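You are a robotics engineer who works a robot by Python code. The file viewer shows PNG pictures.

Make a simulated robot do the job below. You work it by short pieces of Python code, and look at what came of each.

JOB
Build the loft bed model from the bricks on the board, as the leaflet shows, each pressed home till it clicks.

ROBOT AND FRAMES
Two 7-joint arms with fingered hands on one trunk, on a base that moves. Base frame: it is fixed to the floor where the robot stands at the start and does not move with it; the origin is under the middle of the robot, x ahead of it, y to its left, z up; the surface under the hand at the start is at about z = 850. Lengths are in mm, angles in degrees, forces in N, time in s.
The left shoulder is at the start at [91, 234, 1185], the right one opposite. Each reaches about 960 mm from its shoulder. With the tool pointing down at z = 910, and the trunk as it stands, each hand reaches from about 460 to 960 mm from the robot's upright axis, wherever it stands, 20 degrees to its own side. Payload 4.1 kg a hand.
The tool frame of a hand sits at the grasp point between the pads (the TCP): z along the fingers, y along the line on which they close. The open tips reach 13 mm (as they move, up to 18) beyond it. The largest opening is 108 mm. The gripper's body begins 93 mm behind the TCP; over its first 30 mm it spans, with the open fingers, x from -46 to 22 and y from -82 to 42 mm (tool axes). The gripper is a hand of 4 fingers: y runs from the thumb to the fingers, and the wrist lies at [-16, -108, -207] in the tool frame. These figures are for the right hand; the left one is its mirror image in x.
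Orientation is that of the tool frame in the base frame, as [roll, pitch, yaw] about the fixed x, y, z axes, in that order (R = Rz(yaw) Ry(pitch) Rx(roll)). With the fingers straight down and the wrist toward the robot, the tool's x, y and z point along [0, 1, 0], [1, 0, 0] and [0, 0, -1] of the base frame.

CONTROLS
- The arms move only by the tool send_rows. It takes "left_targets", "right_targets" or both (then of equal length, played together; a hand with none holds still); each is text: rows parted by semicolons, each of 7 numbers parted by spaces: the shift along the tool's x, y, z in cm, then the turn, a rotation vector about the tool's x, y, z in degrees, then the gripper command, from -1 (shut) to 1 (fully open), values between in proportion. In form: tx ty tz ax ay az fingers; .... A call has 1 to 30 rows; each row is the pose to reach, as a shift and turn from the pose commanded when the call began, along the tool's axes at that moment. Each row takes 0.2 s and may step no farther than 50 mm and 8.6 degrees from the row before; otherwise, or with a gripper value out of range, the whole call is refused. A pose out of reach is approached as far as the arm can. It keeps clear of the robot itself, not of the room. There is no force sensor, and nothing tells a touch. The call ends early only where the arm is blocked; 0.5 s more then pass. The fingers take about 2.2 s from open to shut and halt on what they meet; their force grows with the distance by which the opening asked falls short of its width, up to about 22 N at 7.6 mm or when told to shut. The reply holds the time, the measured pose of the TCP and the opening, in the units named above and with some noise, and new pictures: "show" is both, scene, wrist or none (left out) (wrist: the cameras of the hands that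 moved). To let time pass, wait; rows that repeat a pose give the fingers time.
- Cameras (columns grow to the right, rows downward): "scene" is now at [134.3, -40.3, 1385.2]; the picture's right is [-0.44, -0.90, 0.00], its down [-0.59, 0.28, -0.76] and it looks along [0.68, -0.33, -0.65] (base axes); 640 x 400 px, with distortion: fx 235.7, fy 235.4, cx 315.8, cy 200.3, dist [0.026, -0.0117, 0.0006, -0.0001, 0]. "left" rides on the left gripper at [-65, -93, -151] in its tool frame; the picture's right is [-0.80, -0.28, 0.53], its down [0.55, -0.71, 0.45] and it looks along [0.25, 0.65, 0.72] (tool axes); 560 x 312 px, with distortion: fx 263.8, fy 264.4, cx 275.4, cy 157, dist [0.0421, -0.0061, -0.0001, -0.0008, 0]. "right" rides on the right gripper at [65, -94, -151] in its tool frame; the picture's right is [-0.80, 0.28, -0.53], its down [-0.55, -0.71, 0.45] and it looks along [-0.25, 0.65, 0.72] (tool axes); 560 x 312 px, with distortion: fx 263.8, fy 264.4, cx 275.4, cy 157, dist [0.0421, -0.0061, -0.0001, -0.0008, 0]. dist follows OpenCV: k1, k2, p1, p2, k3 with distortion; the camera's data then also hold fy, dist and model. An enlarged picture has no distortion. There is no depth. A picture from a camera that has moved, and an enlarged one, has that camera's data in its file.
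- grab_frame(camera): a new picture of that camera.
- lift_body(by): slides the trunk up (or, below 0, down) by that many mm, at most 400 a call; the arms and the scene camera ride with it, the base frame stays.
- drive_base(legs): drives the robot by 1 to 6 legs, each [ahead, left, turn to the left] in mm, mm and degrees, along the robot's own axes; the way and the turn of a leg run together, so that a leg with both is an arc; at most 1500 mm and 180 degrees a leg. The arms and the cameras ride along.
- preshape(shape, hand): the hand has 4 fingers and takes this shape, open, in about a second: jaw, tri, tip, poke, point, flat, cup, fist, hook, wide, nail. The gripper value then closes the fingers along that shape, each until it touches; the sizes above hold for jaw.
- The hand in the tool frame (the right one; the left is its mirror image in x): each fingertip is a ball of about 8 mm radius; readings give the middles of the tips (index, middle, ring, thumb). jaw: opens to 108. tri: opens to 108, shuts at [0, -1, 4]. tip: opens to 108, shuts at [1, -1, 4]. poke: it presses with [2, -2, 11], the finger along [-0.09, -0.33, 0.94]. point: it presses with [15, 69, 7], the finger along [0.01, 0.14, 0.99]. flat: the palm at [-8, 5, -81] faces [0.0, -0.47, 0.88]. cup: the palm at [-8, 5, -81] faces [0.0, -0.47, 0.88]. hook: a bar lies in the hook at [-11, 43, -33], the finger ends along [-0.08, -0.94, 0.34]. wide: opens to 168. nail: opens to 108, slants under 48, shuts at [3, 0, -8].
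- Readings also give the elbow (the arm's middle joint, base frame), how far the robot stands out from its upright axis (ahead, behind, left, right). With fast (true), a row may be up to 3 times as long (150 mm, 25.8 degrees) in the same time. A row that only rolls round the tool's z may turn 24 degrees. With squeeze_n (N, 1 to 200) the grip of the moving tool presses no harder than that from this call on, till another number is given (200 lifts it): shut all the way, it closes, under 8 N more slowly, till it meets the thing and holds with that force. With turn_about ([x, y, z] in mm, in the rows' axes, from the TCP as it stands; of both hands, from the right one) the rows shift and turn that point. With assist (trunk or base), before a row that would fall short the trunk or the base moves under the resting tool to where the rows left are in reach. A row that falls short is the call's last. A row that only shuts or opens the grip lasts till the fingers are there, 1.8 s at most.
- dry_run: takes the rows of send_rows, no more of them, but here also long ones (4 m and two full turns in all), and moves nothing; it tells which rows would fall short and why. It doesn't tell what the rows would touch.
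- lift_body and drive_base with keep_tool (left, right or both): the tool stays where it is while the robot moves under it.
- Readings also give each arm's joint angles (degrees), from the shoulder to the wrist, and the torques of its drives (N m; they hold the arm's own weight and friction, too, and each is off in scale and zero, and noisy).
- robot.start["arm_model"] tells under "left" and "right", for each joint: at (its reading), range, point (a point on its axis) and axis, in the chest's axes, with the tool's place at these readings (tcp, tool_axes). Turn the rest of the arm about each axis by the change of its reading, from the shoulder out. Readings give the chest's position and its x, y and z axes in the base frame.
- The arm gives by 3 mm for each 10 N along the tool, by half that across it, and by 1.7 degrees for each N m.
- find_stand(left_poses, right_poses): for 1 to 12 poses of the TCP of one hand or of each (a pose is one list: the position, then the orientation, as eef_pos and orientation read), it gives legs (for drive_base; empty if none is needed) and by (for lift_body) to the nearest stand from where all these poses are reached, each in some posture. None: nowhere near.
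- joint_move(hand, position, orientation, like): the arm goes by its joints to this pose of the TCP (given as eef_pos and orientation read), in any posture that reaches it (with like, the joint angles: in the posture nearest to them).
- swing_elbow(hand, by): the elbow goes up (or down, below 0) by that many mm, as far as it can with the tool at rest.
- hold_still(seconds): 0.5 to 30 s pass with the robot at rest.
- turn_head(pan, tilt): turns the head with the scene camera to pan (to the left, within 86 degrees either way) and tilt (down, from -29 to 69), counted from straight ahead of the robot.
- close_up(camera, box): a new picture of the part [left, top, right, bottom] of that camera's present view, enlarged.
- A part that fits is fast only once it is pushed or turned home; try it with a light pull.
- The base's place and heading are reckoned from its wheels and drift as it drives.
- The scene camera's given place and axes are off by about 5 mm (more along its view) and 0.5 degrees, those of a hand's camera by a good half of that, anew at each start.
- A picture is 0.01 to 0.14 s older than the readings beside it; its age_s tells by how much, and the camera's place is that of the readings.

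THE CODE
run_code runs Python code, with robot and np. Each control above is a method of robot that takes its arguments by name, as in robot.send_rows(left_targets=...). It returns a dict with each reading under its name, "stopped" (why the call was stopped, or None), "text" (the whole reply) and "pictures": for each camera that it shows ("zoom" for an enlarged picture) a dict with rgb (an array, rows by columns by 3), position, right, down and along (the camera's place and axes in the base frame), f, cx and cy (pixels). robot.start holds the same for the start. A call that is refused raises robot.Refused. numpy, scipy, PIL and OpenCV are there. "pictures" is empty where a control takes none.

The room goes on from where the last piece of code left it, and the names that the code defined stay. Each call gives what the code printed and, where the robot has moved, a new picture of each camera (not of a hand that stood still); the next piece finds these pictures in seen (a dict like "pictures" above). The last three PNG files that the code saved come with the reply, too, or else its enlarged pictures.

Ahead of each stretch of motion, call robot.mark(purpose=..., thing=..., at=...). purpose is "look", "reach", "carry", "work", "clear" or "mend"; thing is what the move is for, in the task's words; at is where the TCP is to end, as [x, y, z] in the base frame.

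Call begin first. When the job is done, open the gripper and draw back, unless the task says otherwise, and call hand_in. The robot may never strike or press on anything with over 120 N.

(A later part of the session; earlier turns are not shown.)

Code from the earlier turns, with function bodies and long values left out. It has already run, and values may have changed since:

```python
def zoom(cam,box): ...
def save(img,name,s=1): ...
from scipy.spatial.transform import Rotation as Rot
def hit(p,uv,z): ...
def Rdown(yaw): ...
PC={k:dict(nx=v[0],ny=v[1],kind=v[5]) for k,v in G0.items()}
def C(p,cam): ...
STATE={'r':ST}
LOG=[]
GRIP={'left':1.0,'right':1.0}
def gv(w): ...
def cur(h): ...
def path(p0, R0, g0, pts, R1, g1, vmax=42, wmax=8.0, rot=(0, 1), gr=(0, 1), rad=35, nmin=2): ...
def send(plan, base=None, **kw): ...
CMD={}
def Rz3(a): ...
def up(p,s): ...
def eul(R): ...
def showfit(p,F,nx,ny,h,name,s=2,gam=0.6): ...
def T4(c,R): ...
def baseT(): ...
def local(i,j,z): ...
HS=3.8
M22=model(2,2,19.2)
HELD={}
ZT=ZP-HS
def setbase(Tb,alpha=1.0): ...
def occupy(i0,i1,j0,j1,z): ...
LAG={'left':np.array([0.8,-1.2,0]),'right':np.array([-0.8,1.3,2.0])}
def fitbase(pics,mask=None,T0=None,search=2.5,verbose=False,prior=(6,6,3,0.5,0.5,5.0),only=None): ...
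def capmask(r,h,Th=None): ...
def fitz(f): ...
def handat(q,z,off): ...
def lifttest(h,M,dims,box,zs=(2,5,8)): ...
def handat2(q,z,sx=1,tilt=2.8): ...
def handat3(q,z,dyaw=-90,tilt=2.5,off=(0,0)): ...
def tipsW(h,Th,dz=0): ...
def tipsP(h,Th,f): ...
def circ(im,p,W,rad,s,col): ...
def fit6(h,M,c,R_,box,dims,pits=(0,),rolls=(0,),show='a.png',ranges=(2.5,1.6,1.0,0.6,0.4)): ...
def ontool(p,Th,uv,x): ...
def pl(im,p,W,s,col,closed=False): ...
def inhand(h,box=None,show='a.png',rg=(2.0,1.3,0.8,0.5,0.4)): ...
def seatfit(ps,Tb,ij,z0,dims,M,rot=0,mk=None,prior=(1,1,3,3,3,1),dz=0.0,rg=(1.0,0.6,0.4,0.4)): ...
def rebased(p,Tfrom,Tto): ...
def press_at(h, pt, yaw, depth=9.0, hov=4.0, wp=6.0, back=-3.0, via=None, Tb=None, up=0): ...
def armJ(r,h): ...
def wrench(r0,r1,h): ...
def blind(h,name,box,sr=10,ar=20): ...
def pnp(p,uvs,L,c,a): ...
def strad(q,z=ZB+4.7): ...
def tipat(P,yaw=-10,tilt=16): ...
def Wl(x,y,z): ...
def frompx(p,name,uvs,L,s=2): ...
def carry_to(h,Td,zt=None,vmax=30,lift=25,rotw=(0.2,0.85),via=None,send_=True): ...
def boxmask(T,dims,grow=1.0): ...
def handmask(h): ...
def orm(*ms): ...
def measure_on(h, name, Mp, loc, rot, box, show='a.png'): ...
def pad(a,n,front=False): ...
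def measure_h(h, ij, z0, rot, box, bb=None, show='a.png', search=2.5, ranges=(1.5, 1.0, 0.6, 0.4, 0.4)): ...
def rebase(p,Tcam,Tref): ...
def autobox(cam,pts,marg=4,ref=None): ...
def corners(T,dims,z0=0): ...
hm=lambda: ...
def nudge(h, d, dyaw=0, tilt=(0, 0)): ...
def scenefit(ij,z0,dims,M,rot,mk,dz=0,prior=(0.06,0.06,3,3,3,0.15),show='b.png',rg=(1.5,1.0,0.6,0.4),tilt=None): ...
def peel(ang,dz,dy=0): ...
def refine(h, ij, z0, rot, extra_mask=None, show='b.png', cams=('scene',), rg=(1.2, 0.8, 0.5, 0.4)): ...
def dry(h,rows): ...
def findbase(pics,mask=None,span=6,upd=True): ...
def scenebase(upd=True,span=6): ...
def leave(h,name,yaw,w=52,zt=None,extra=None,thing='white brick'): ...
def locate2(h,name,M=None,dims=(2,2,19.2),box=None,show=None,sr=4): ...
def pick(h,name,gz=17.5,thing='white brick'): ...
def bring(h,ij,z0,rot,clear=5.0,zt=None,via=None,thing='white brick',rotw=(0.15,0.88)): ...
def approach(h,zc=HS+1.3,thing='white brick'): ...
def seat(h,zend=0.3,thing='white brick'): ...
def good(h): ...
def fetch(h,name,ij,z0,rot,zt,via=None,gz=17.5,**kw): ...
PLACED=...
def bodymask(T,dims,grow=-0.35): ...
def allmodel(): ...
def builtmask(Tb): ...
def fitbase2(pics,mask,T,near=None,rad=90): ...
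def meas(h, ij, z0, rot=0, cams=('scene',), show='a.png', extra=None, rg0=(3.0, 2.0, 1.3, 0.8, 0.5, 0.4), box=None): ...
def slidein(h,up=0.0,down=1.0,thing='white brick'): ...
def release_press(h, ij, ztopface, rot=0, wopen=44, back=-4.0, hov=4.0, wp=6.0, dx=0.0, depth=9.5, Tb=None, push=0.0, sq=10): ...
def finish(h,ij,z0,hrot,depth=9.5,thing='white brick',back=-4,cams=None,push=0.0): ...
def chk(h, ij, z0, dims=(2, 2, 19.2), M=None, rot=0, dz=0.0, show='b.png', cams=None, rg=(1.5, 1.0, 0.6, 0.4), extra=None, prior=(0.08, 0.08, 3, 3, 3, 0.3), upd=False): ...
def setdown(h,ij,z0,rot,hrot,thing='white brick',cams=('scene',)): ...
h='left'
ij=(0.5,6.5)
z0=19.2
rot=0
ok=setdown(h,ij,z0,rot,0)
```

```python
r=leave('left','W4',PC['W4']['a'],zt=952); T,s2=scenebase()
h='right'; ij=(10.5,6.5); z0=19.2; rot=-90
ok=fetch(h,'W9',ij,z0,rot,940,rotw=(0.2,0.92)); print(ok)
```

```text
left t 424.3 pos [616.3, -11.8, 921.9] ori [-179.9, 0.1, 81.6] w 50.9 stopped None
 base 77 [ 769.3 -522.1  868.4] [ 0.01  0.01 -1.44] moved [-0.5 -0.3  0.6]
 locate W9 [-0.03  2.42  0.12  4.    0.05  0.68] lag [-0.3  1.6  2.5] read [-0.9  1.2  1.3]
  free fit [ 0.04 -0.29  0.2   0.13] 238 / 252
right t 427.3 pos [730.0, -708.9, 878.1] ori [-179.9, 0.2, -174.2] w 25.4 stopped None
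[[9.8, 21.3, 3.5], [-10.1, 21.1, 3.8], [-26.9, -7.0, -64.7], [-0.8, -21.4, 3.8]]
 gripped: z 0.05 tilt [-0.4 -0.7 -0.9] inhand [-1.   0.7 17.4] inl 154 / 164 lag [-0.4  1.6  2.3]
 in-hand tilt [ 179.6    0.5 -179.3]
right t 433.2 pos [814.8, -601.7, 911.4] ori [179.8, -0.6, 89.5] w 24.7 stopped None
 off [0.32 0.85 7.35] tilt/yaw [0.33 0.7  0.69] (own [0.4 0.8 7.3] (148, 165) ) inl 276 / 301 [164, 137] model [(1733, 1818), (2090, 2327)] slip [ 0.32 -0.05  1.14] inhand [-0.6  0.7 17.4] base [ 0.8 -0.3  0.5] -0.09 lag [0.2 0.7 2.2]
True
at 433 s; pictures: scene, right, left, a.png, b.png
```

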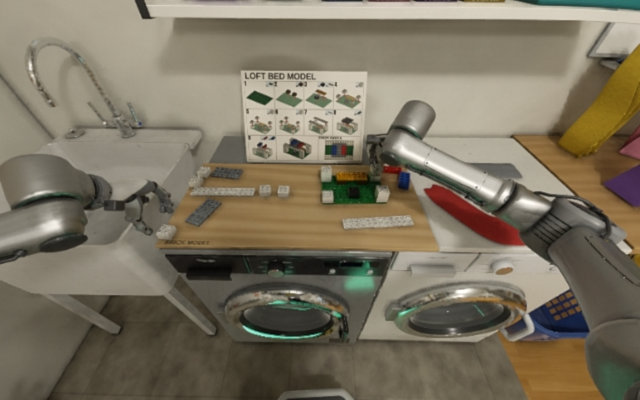

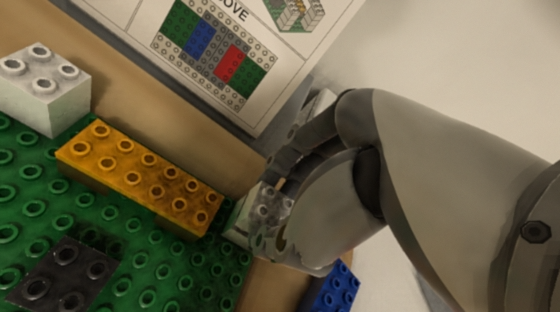

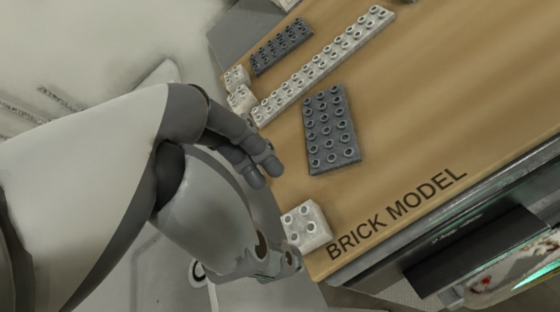

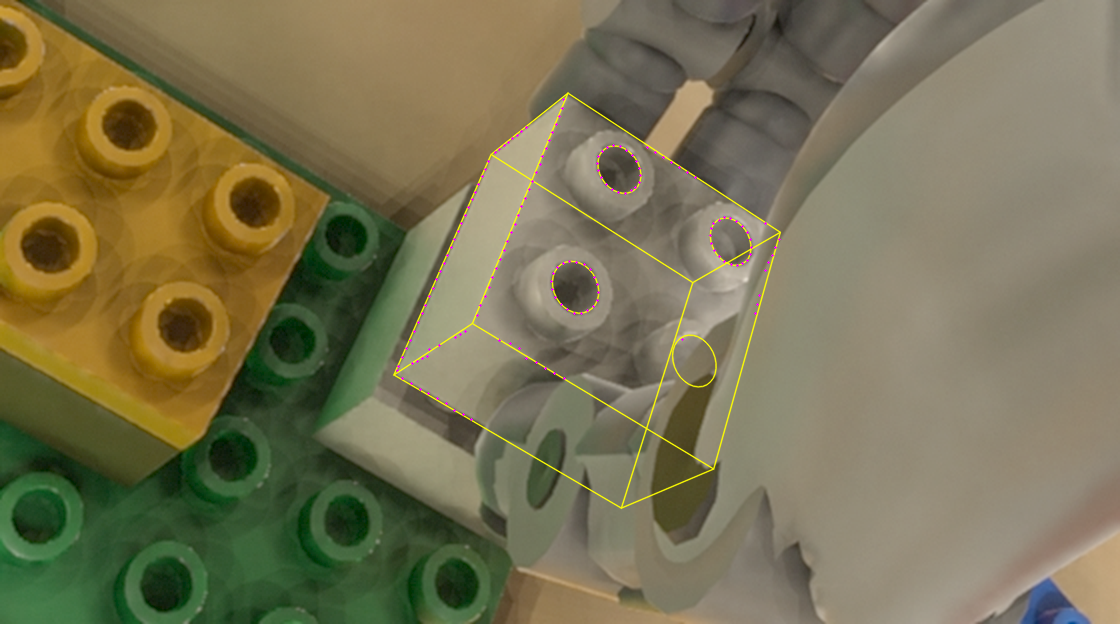

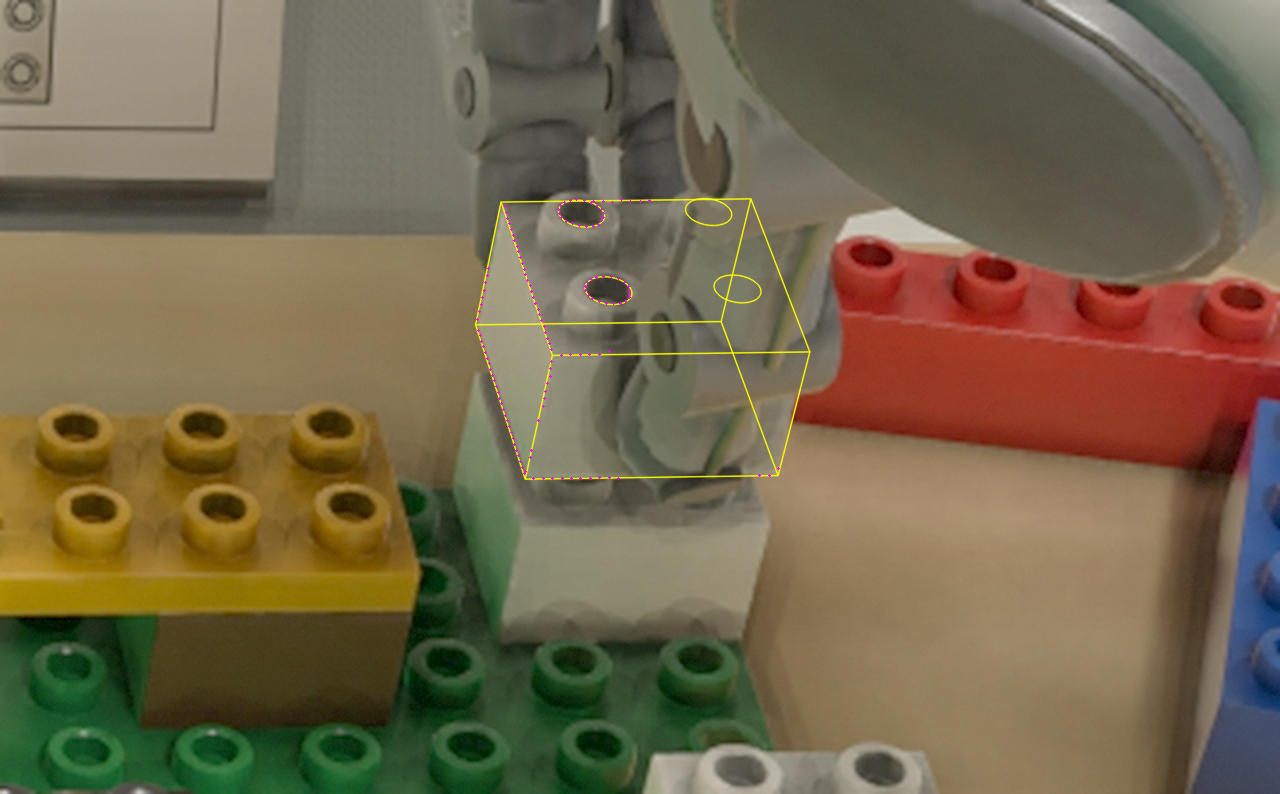

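```python
print({k:v for k,v in STATE['r'].items() if 'elbow' in k or 'joint angles' in k or 'joint_angles' in k})
ok=setdown(h,ij,z0,rot,0); print(ok)
```

```text
{'left_joint angles': [22.9, 87.4, -35.1, 134.6, 49.6, -57.1, 56.0], 'left_elbow': [240.2, 233.4, 1156.7], 'right_joint angles': [51.4, 46.1, -46.1, 101.6, 38.8, -79.5, 56.1], 'right_elbow': [450.3, -833.5, 1032.5]}
right t 433.9 pos [814.1, -601.4, 908.8] ori [178.9, 0.0, 88.6] w 24.7 stopped None
 off [0.03 0.3  5.63] tilt/yaw [-0.22 -0.37 -0.09] (own [0.  0.3 5.8] (157, 171) ) inl 288 / 309 [170, 139] model [(1679, 1777), (2118, 2310)] slip [ 0.   -0.02 -0.05] inhand [-0.6  0.7 17.3] base [ 1.   0.6 -0.3] -0.07 lag [0.3 2.  2.1]
right t 435.2 pos [813.5, -602.6, 906.7] ori [179.3, -0.6, 88.6] w 24.8 stopped None
 off [-0.12  0.02  3.41] tilt/yaw [0.36 0.15 0.07] (own [-0.2  0.1  3.5] (157, 167) ) inl 283 / 306 [168, 138] model [(1681, 1755), (2076, 2271)] slip [ 0.02 -0.05 -0.23] inhand [-0.6  0.6 17.1] base [ 0.8  0.  -0.5] -0.13 lag [-0.1  1.3  2.8]
right t 439.7 pos [813.2, -602.6, 922.4] ori [178.9, -0.2, 88.5] w 6.4 stopped None
[[8.0, 9.6, 2.4], [-9.8, 9.1, 3.9], [-27.3, -6.3, -60.2], [-0.3, -12.5, 2.9]] force ~ 33
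 seat (10.5, 6.5) [ 0.15 -0.13  0.18] tilt/yaw [0.01 0.61 0.18] inl 263 / 310 sd [0.06 0.04 0.09 0.1  0.18 0.08]
  base moved {'right': ([0.1, 1.2, 0.3], -0.18), 'scene': ([-0.7, 0.1, -0.0], -0.22)}
True
at 440 s; pictures: scene, right, a.png, b.png
```

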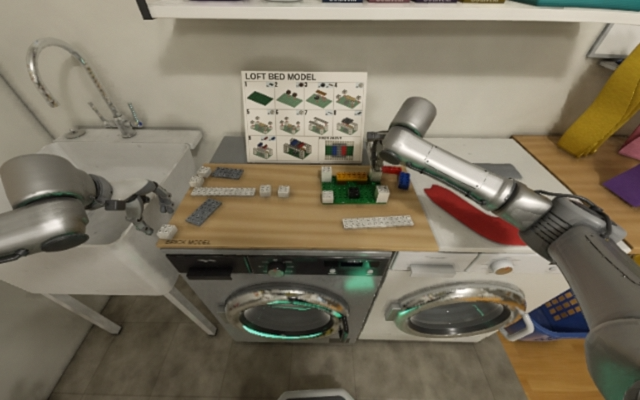

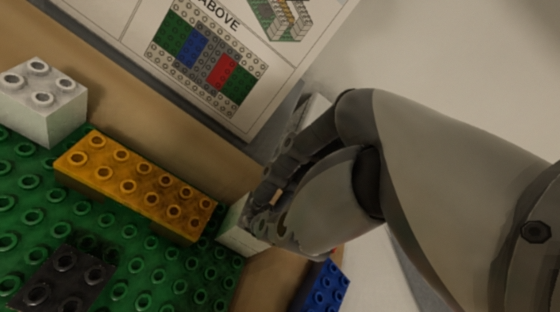

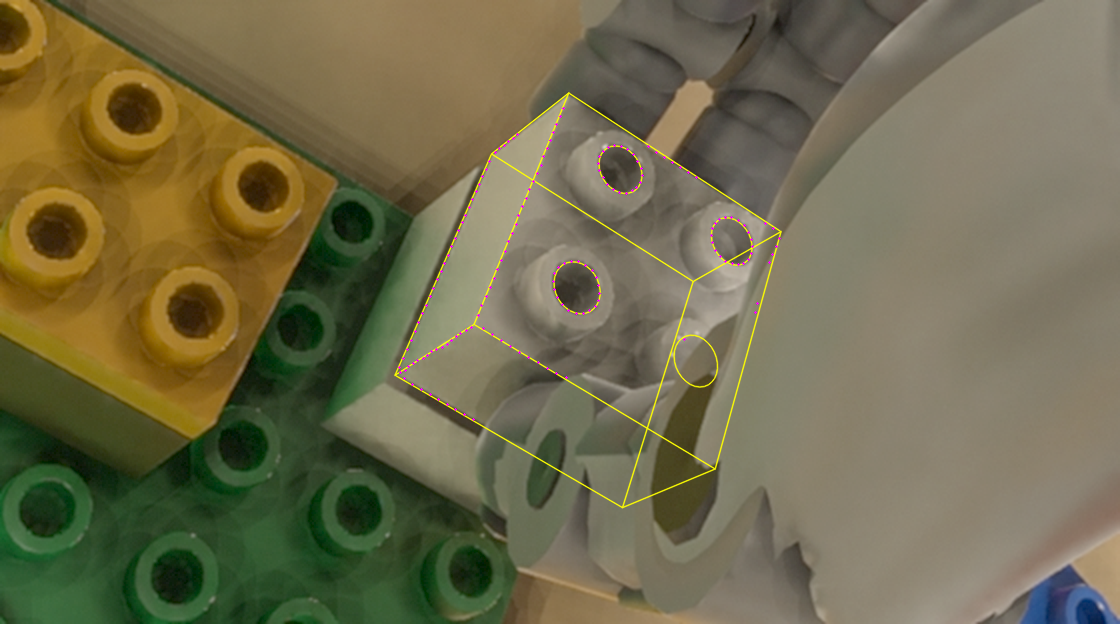

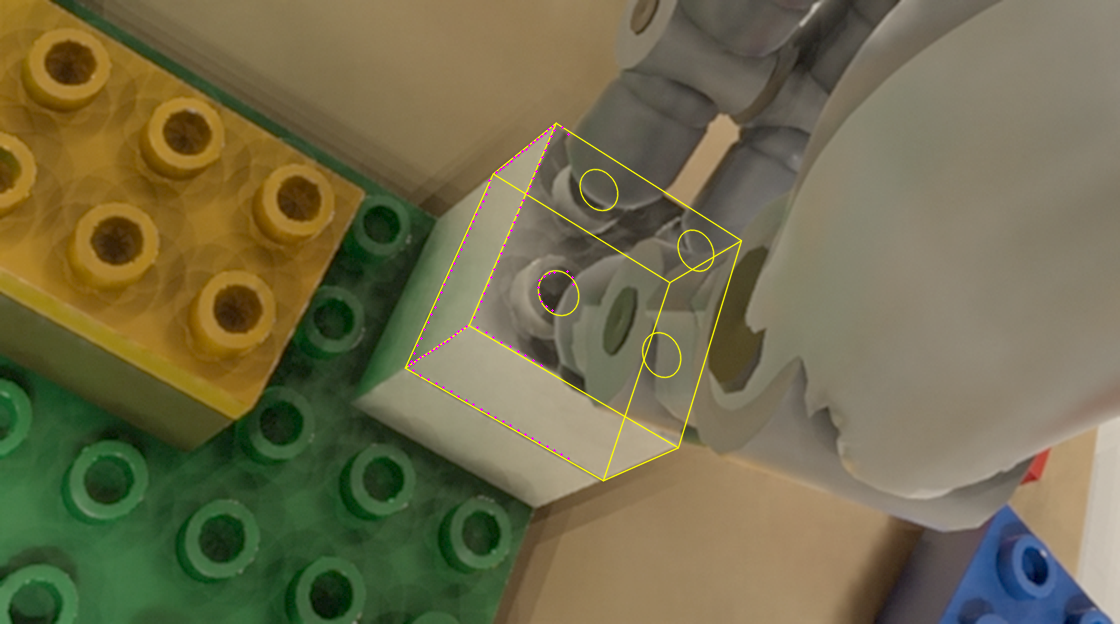

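```python
p=C(zoom(h,[215,205,280,260]),h); save((255*(up(p,2)/255.)**0.8).astype(np.uint8),'a.png')
p=C(zoom('scene',[362,165,388,187]),'scene'); save((255*(up(p,2)/255.)**0.8).astype(np.uint8),'b.png')
```

```text
at 440 s; pictures: a.png, b.png
```

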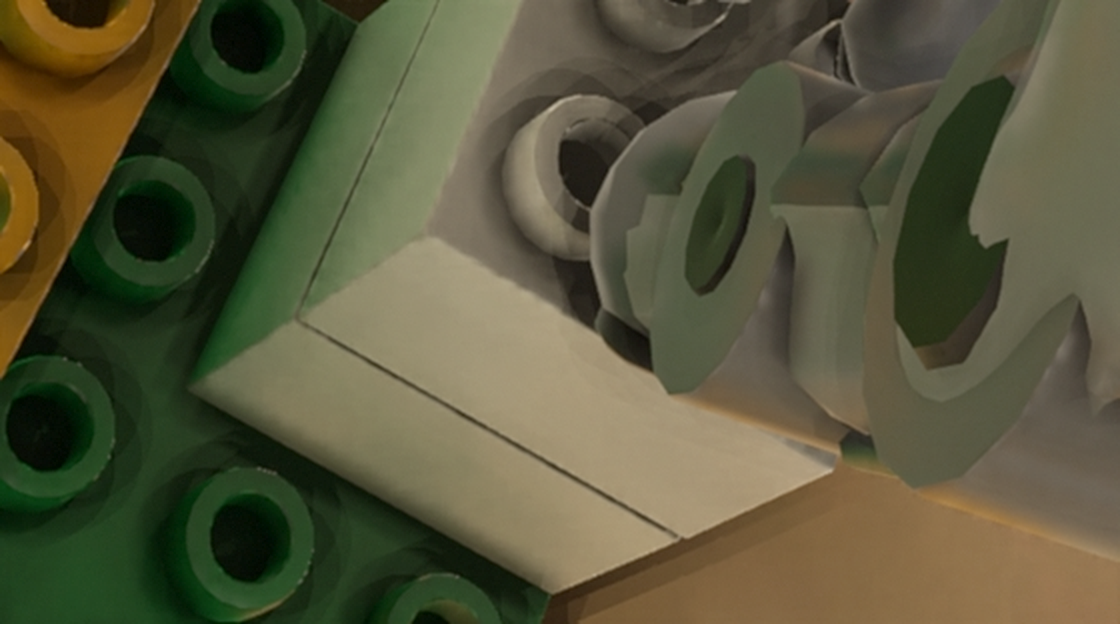

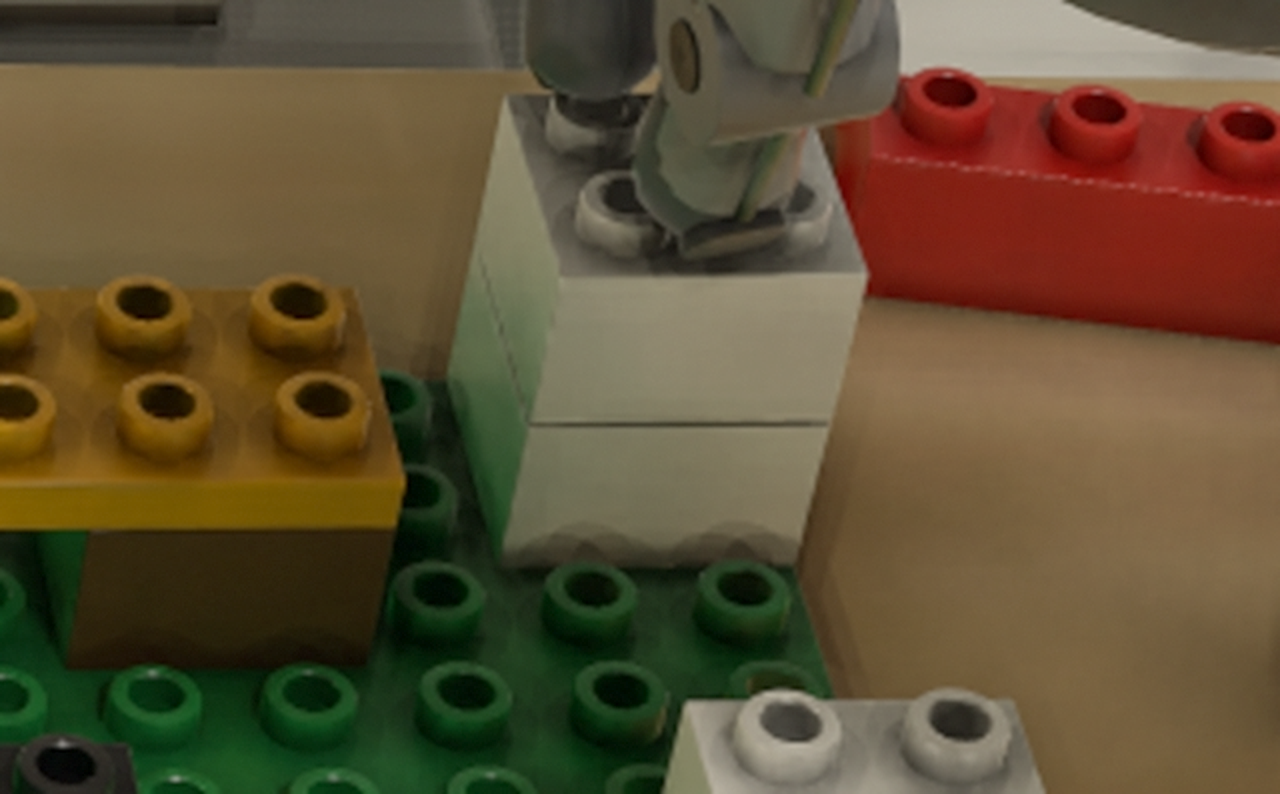

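```python
p0,R0=CMD[h]; g=GRIP[h]; R1=R0@Rot.from_euler('x',-1.5,degrees=True).as_matrix()
print('thumb dz',(R1@[0,-12,3]-R0@[0,-12,3]).round(2))
robot.mark(purpose='work',thing='white brick',at=cur(h)[0].tolist())
r=send({h:[(p0-[0,0,2],R1,g),(p0-[0,0,3.5],R1,g)]},base={h:CMD[h]}); print(r[h+'_fingertips'])
p=C(zoom(h,[215,205,280,260]),h); save((255*(up(p,2)/255.)**0.8).astype(np.uint8),'a.png')
F,Tc=chk(h,ij,z0,show=None)
```

```text
thumb dz [ 0.08 -0.   -0.31]
right t 440.6 pos [812.9, -602.3, 922.9] ori [177.4, -0.3, 88.4] w 4.4 stopped None
[[9.5, 7.2, 3.8], [-8.4, 9.9, 4.1], [-27.3, -6.3, -60.2], [-0.3, -12.5, 2.9]]
 seat (10.5, 6.5) [ 0.07 -0.06  0.16] tilt/yaw [-0.07 -0.44  0.14] inl 270 / 295 sd [0.06 0.04 0.1  0.11 0.18 0.08]
  base moved {'right': ([-2.1, 1.0, 0.8], -0.27), 'scene': ([-0.7, 0.2, -0.1], -0.21)}
at 441 s; pictures: scene, a.png
```

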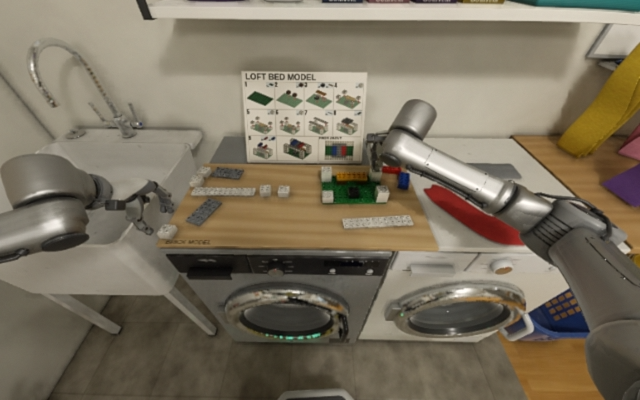

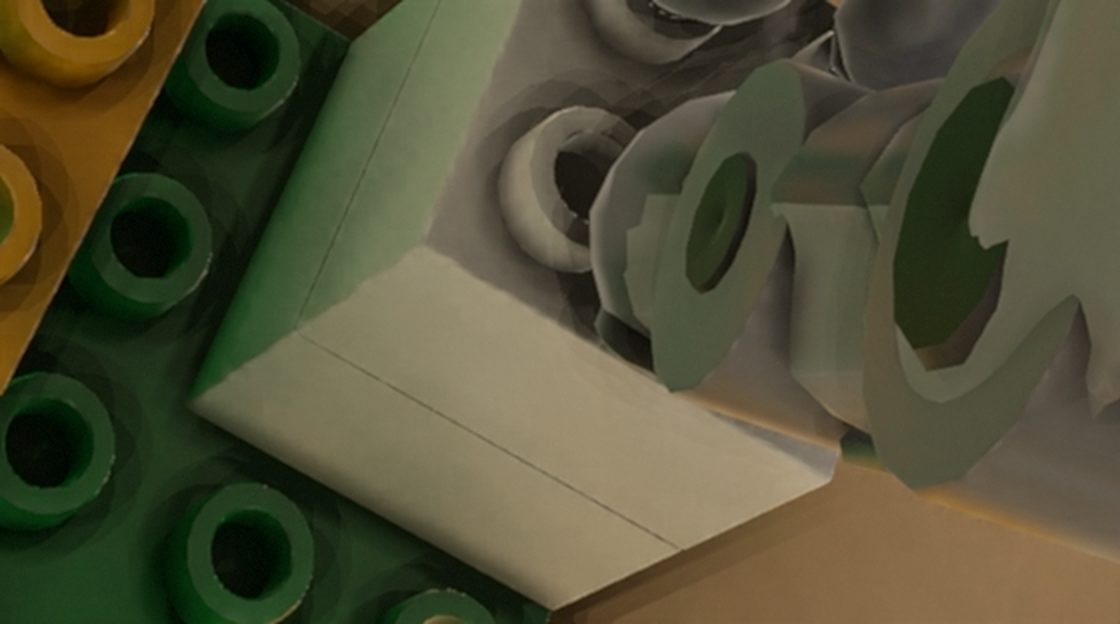

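```python
def tz(ij,z0=19.2,cam='scene',m=4,lo=-22):
    T0=baseT()@T4(local(*ij,z0),np.eye(3)); p=C(zoom(cam,autobox(cam,corners(T0,(2,2,19.2),lo),m)),cam); im=(255*(up(p,2)/255.)**0.8).astype(np.uint8); w=im.shape[1]; return im[:,w//4:3*w//4]
ims=[tz((0.5,6.5)),tz((10.5,0.5)),tz((10.5,6.5))]; hmin=min(i.shape[0] for i in ims); save(np.hstack([i[:hmin] for i in ims]),'a.png')
```

```text
at 441 s; pictures: a.png
```

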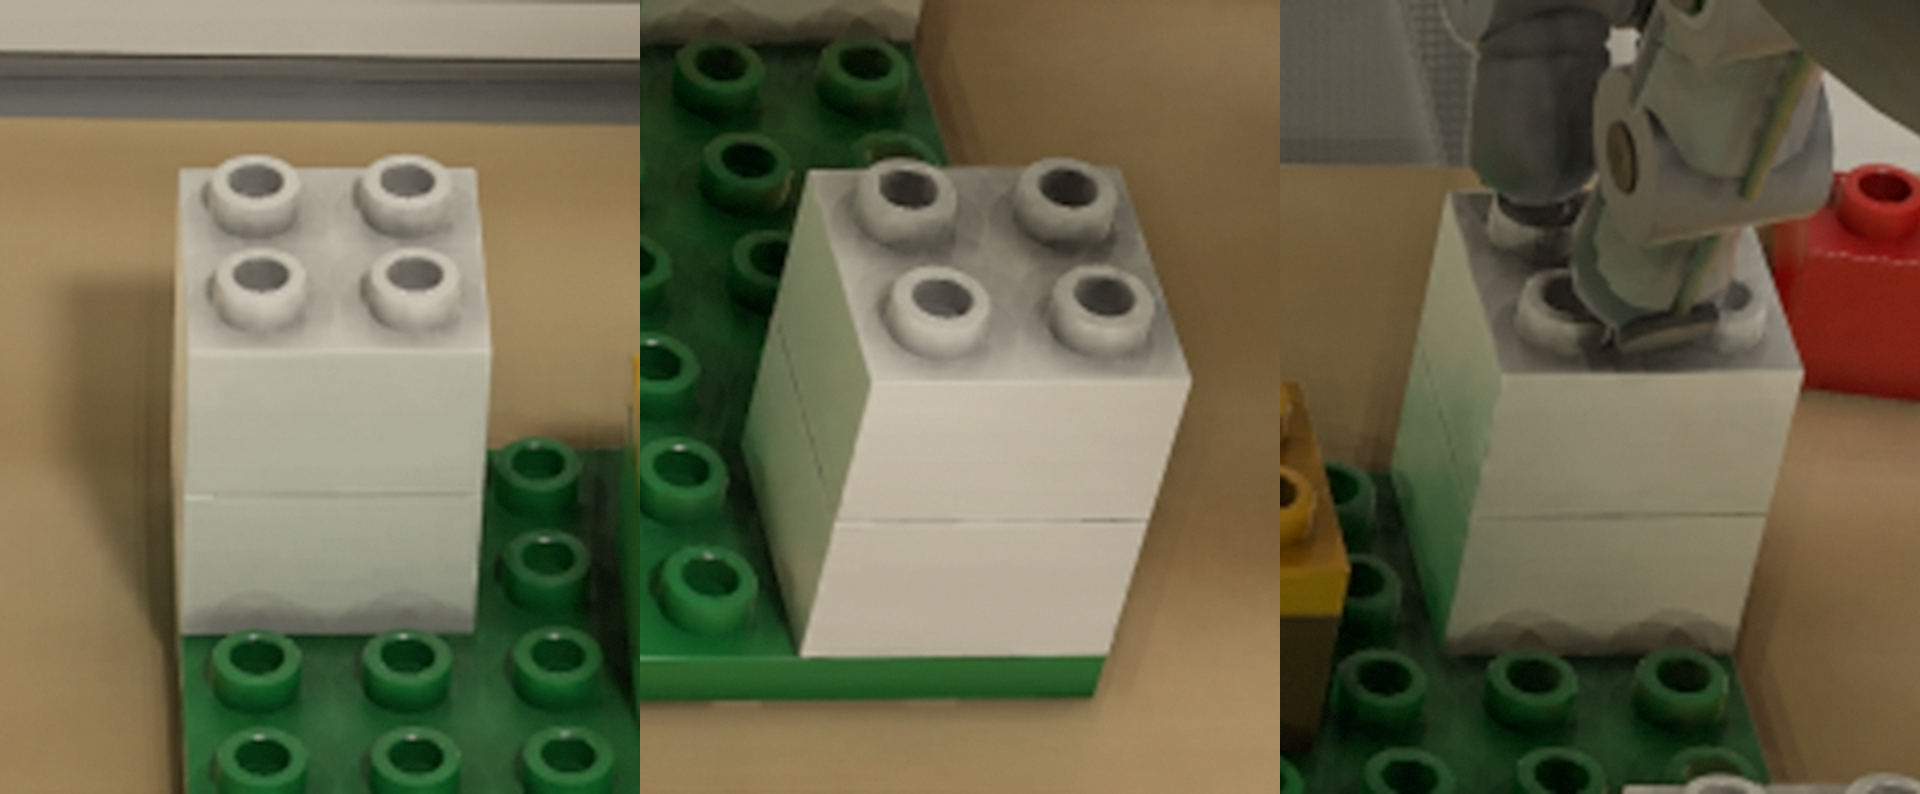

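```python
print([j['range'] for j in robot.start['arm_model']['right']['joints']] if 'joints' in robot.start['arm_model']['right'] else robot.start['arm_model']['right'])
for k in (-5,-4,-3,-2,-1): print(LOG[k]['right_joint angles'],LOG[k]['right_joint torques'],wrench(LOG[-4],LOG[k],'right')[0].round(1))
print(r['text'][:1500])
```

```text
{'at': [27.48, 72.96, 7.3, 127.43, 71.57, -98.96, 40.71], 'range': [[-66.0, 170.0], [-23.0, 147.0], [-147.0, 147.0], [2.0, 144.0], [-164.0, 164.0], [-115.0, 115.0], [-172.0, 172.0]], 'point': [[65.3, -163.9, 0.8], [75.3, -236.8, 3.3], [105.2, -344.5, -23.1], [201.2, -592.8, -67.4], [276.4, -546.2, -1.6], [422.5, -450.6, 153.9], [455.9, -450.7, 110.2]], 'axis': [[-0.0012, -0.9549, 0.297], [-0.8854, -0.137, -0.4442], [0.2605, -0.9377, -0.23], [-0.4944, -0.3341, 0.8024], [0.5002, 0.6456, 0.577], [0.5181, -0.7571, 0.3979], [0.6074, -0.0018, -0.7944]], 'slides': [False, False, False, False, False, False, False], 'tcp': [532.2, -434.9, -52.4], 'tool_axes': [[0.0, 1.0, -0.0022], [1.0, 0.0, 0.007], [0.007, -0.0022, -1.0]]}
[51.4, 46.1, -46.1, 101.6, 38.8, -79.5, 56.1] [24.44, 8.4, 9.99, 4.46, -1.32, 0.68, 0.01] [ 1.5  1.3 -0.6 -0.3  0.2 -0.2]
[51.0, 45.9, -46.5, 102.2, 36.8, -79.9, 57.5] [24.39, 7.49, 9.74, 4.19, -1.3, 0.6, 0.02] [0. 0. 0. 0. 0. 0.]
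[50.8, 45.9, -46.3, 101.7, 37.5, -79.5, 57.1] [22.36, 7.81, 8.7, 3.86, -0.98, 0.41, 0.03] [ 1.4  1.1  2.7 -0.2  0.3 -0.1]
[51.7, 46.0, -45.6, 102.3, 38.0, -80.9, 56.9] [10.04, 5.0, 0.53, 1.27, 1.52, -1.37, -0.25] [ 4.5  0.8 21.3  0.1  0.6  0.1]
[51.0, 46.1, -45.6, 103.0, 36.2, -80.1, 57.6] [6.8, 3.19, -1.74, 0.7, 2.58, -1.13, -0.24] [ 3.  -0.8 27.4 -0.1  0.7 -0. ]
clock: 440.6
left_eef_pos: [615.6, -10.2, 921.4]
left_orientation: [-180.0, 0.1, 81.6]
left_grip_width: 50.9
left_shape: tri
left_fingertips: [[-9.1, 34.3, 3.9], [9.3, 33.4, 3.9], [26.3, -8.1, -60.1], [3.1, -35.7, 3.9]]
left_joint angles: [23.2, 87.0, -35.3, 134.2, 49.7, -57.3, 55.7]
left_joint torques: [12.66, 14.67, 6.39, 0.87, -1.44, 0.61, -0.4]
left_elbow: [241.2, 229.6, 1151.2]
right_eef_pos: [812.9, -602.3, 922.9]
right_orientation: [177.4, -0.3, 88.4]
right_grip_width: 4.4
right_shape: tri
right_fingertips: [[9.5, 7.2, 3.8], [-8.4, 9.9, 4.1], [-27.3, -6.3, -60.2], [-0.3, -12.5, 2.9]]
right_joint angles: [51.0, 46.1, -45.6, 103.0, 36.2, -80.1, 57.6]
right_joint torques: [6.8, 3.19, -1.74, 0.7, 2.58, -1.13, -0.24]
right_elbow: [449.2, -835.9, 1030.7]
right joints allow a turn about the tool's z of: [150.0, -130.0]
trunk travel left (down, up): [-675.0, 265.0]
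robot x, y, heading: [80.4, -382.9, -0.1]
stands out: [786.0, 289.0, 686.0, 534.0]
chest position: [80.9, -379.5, 1166.8]
chest axes: [[1.0, -0.0012, -0.0007], [0.0012, 1.0, -0.0016], [0.0007, 0.0016, 1.0]]
head pan, tilt: [-3.0, 45.1]
at 441 s; pictures: none, as the robot has not moved
```

```python
h='right'; p0,R0=CMD[h]; p1=np.r_[p0[:2],950.0]; R1=Rdown(PC['BASE']['a'])
robot.mark(purpose='clear',thing='white brick',at=p1.tolist())
r=send({h:path(p0,R0,GRIP[h],[p1],R1,GRIP[h],vmax=22)},base={h:CMD[h]}); T,s2=scenebase()
h='left'; ij=(0.5,0.5); z0=19.2; rot=0
ok=fetch(h,'W4',ij,z0,rot,935); print(ok)
```

```text
right t 441.6 pos [811.9, -602.9, 952.0] ori [-179.7, 0.1, 88.4] w 5.6 stopped None
 base 78 [ 768.7 -521.9  868.2] [ 0.01 -0.01 -1.74] moved [-1.3  0.1  0.4]
 locate W4 [ 0.72  0.22 -0.06  4.    0.02  0.73] lag [ 0.6 -0.5 -1.2] read [-0.7  0.5 -1.7]
  free fit [ 0.39  0.29 -0.65  0.29] 245 / 256
left t 444.6 pos [615.1, -12.7, 877.4] ori [179.6, 0.3, 81.7] w 24.5 stopped None
[[-10.2, 20.5, 4.0], [8.1, 21.1, 4.1], [26.2, -7.2, -64.5], [1.1, -20.9, 3.5]]
 gripped: z -0.42 tilt [ 0.2  0.8 -0.5] inhand [ 0.4  1.7 17. ] inl 143 / 175 lag [ 0.1 -0.  -1.7]
 in-hand tilt [-179.8   -1.1   90.3]
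left t 449.2 pos [721.7, -441.6, 910.2] ori [178.7, 0.3, 88.3] w 23.4 stopped None
 off [ 0.32 -1.57  6.95] tilt/yaw [ 0.54 -0.28  0.64] (own [ 0.3 -1.6  7. ] (151, 176) ) inl 157 / 181 [176, 5] model [(2355, 2545), (1190, 1360)] slip [ 0.43 -0.35  1.18] inhand [ 0.8  1.3 17. ] base [0.5 0.3 0.7] -0.05 lag [ 0.6 -2.4  0.5]
True
at 449 s; pictures: scene, right, left, a.png, b.png
```

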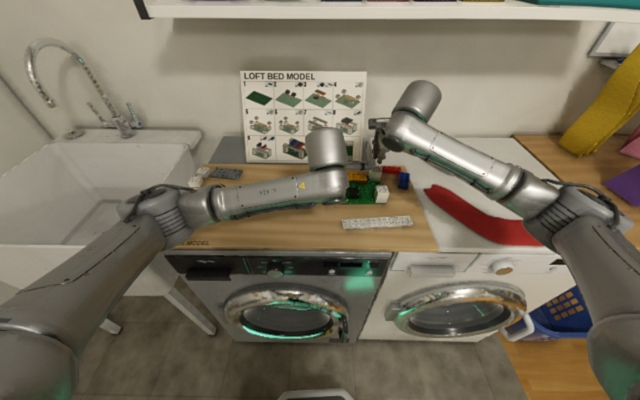

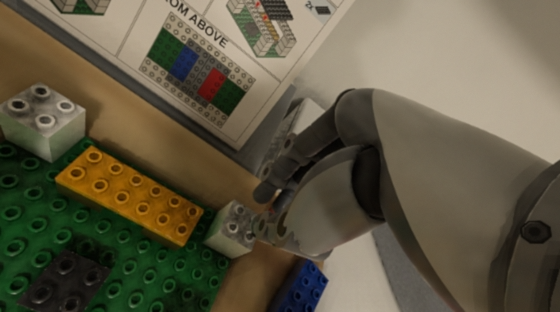

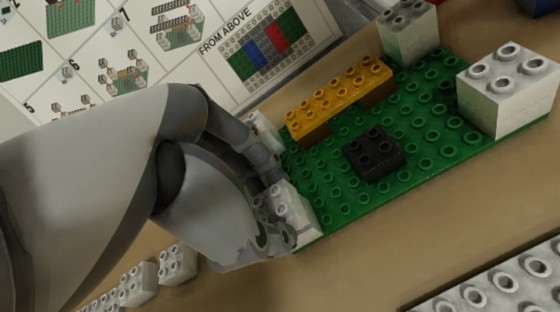

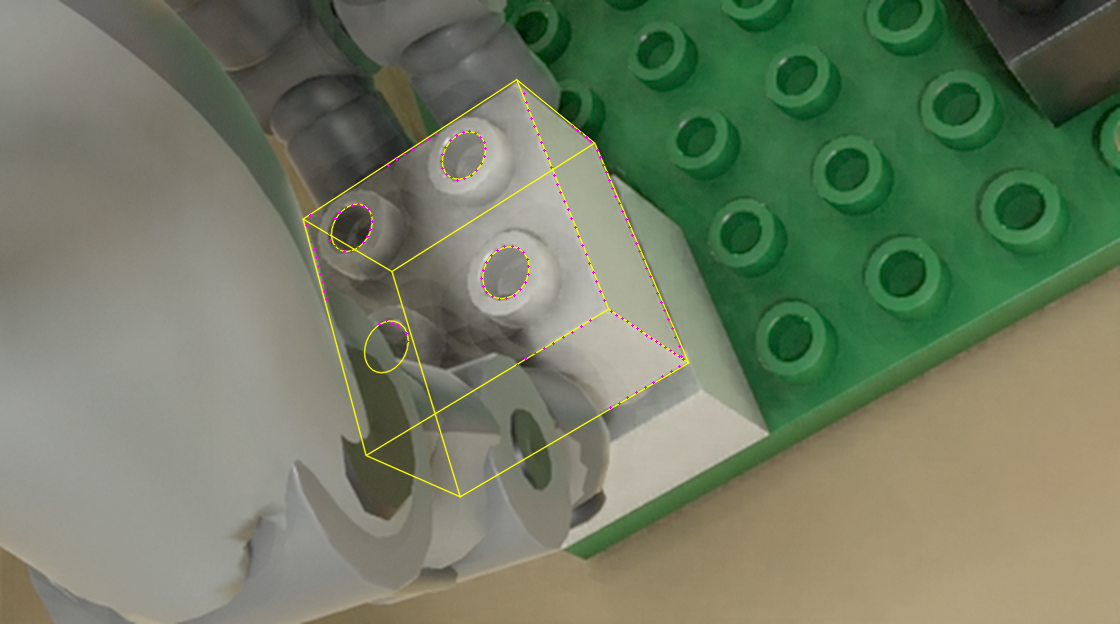

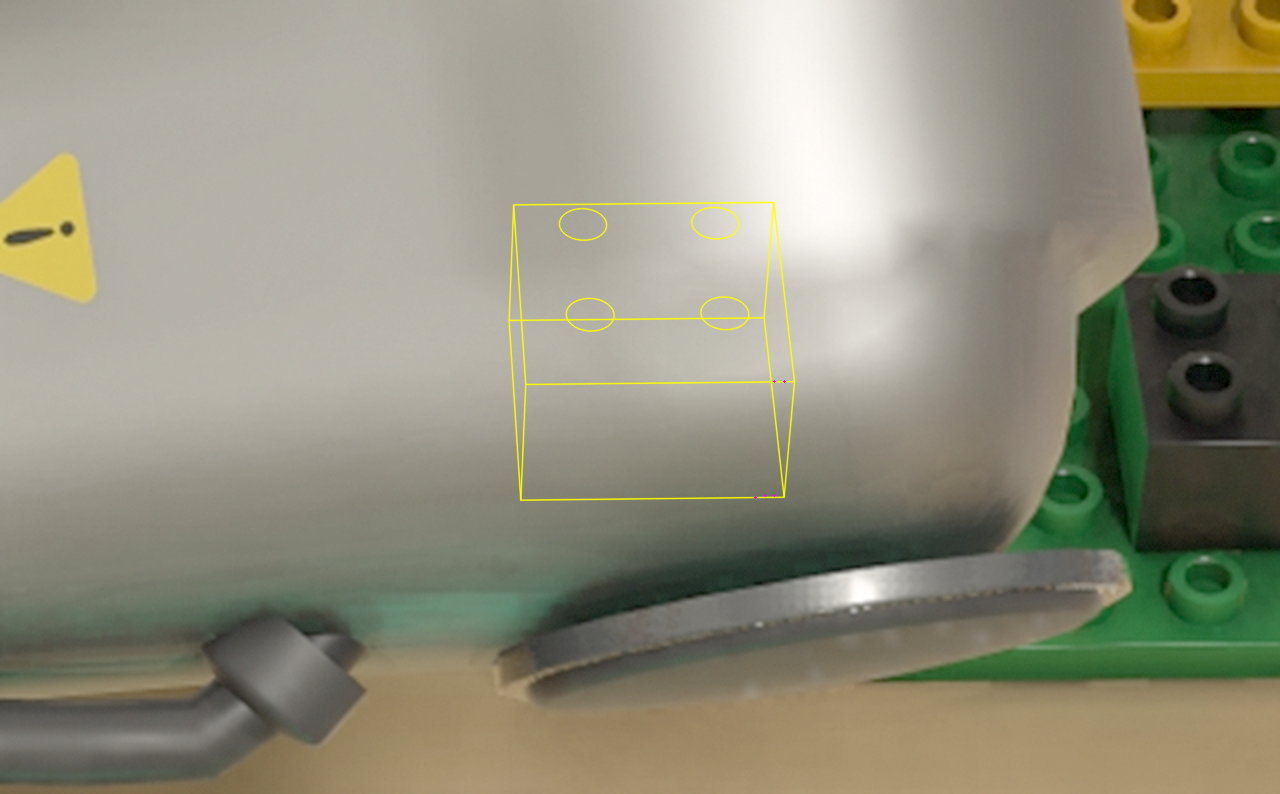

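```python
finish.__defaults__=(11.0,)+finish.__defaults__[1:]
ok=setdown(h,ij,z0,rot,0,cams=()); print(ok)
p=C(zoom(h,[280,205,345,260]),h); save((255*(up(p,2)/255.)**0.9).astype(np.uint8),'c.png')
```

```text
left t 450.7 pos [721.5, -441.0, 910.3] ori [178.8, 0.8, 88.3] w 23.4 stopped None
 off [-0.47  0.41  5.84] tilt/yaw [ 0.09 -0.29  0.68] (own [-0.5  0.4  5.9] (149, 177) ) inl 150 / 177 [177] model [(2368, 2622)] slip [-0.02 -0.02 -0.08] inhand [ 0.8  1.3 16.9] base [ 0.8  0.3 -0.2] -0.01 lag [ 0.2 -1.9 -0. ]
left t 452.0 pos [722.6, -438.6, 907.5] ori [179.1, 0.7, 87.5] w 23.4 stopped None
 off [-0.04 -0.05  3.45] tilt/yaw [0.33 0.06 0.1 ] (own [-0.  -0.1  3.5] (152, 177) ) inl 153 / 178 [178] model [(2327, 2531)] slip [-0.06 -0.21 -0.48] inhand [ 0.7  1.1 16.4] base [ 0.1 -0.2  1.2] -0.33 lag [ 0.1 -2.2  2.3]
left t 457.5 pos [722.7, -440.2, 921.8] ori [178.7, 0.4, 88.2] w 5.5 stopped None
[[-9.4, 8.4, 2.5], [10.2, 9.2, 3.1], [27.9, -8.1, -60.4], [0.0, -11.8, 4.2]] force ~ 36
 seat (0.5, 0.5) [-0.02  0.02  0.03] tilt/yaw [ 0.51  0.14 -0.16] inl 84 / 104 sd [0.07 0.05 0.3  0.26 0.32 0.11]
  base moved {'left': ([-1.0, 1.6, -0.9], 0.11)}
True
at 457 s; pictures: scene, left, a.png, b.png, c.png
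```

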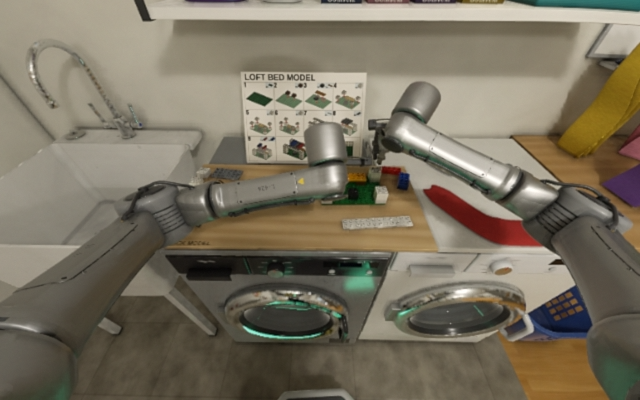

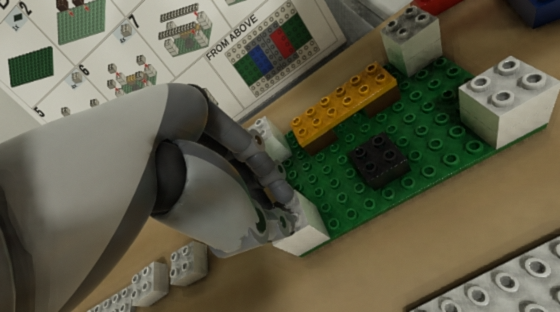

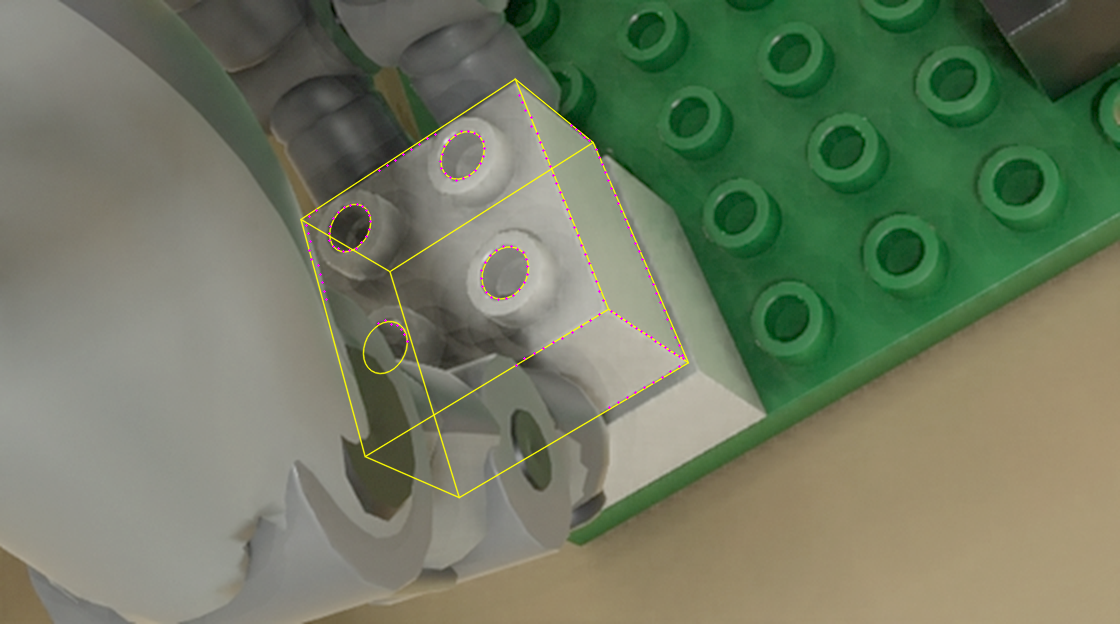

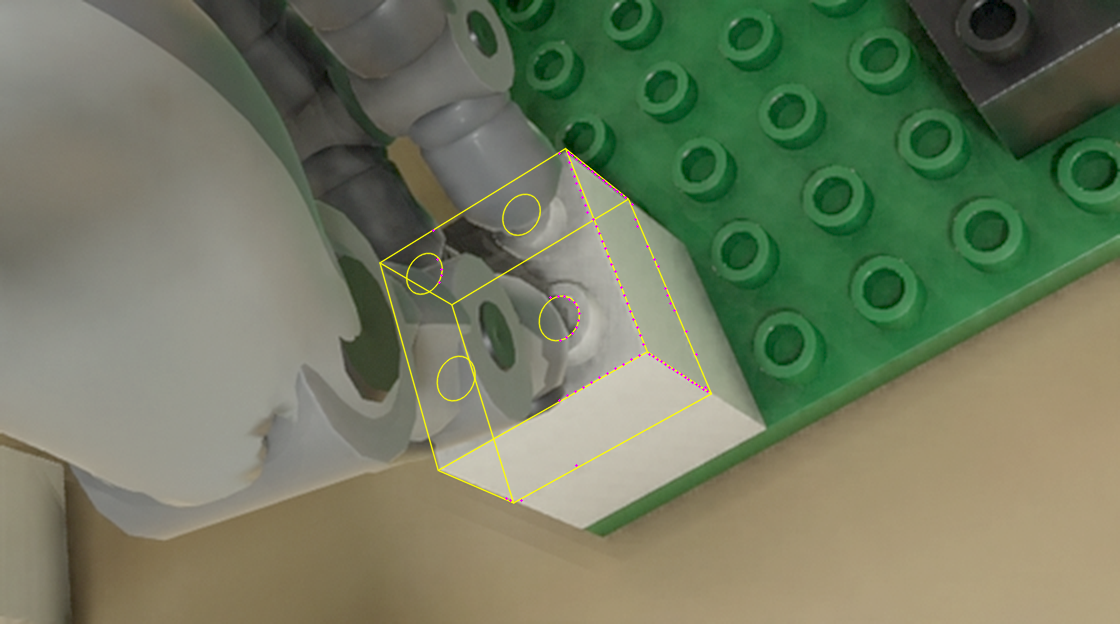

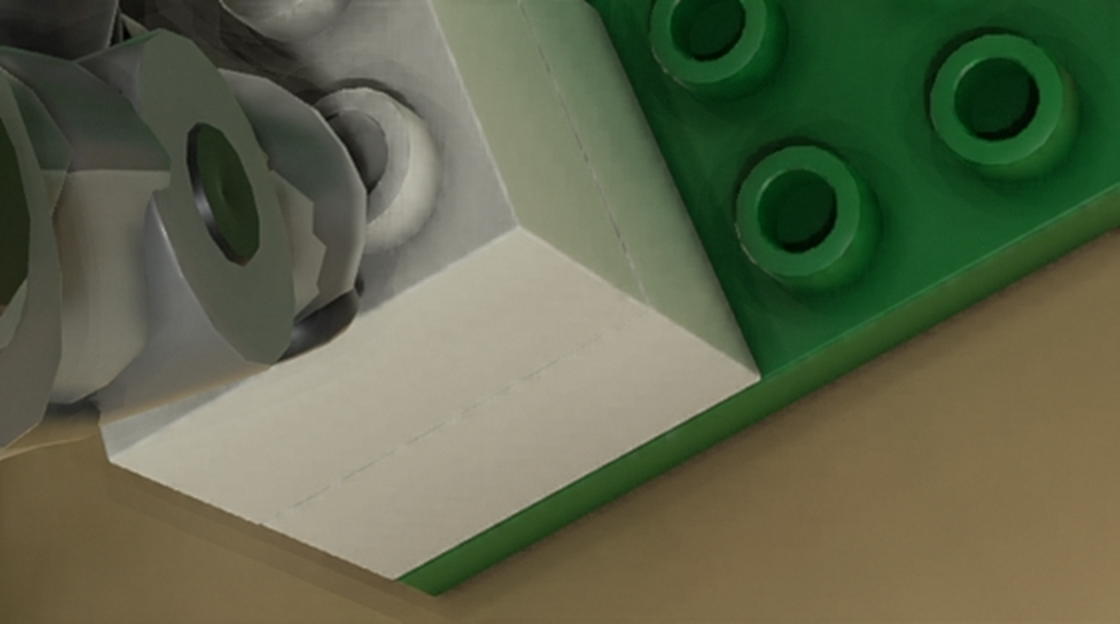

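```python
ref=C(robot.grab_frame(camera='scene')['pictures']['scene'],'scene')
for nm,uv in [('tap base',(125,131)),('tap handle R',(133,112)),('sink back right',(199,130)),('sink right mid',(185,190)),('sink front right',(166,290)),('board back left',(203,166))]:
    print(nm,[np.ravel(hit(ref,np.array(uv,float),z)).round(0).tolist() for z in (850,900)])
p=C(zoom('scene',[20,30,260,200]),'scene'); save(up(p,2),'a.png')
```

```text
tap base [[1202.0, 401.0, 850.0], [1108.0, 326.0, 900.0]]
tap handle R [[1390.0, 458.0, 850.0], [1278.0, 377.0, 900.0]]
sink back right [[1200.0, 87.0, 850.0], [1106.0, 42.0, 900.0]]
sink right mid [[806.0, 14.0, 850.0], [750.0, -24.0, 900.0]]
sink front right [[470.0, -58.0, 850.0], [447.0, -89.0, 900.0]]
board back left [[934.0, -6.0, 850.0], [866.0, -42.0, 900.0]]
at 457 s; pictures: a.png
```

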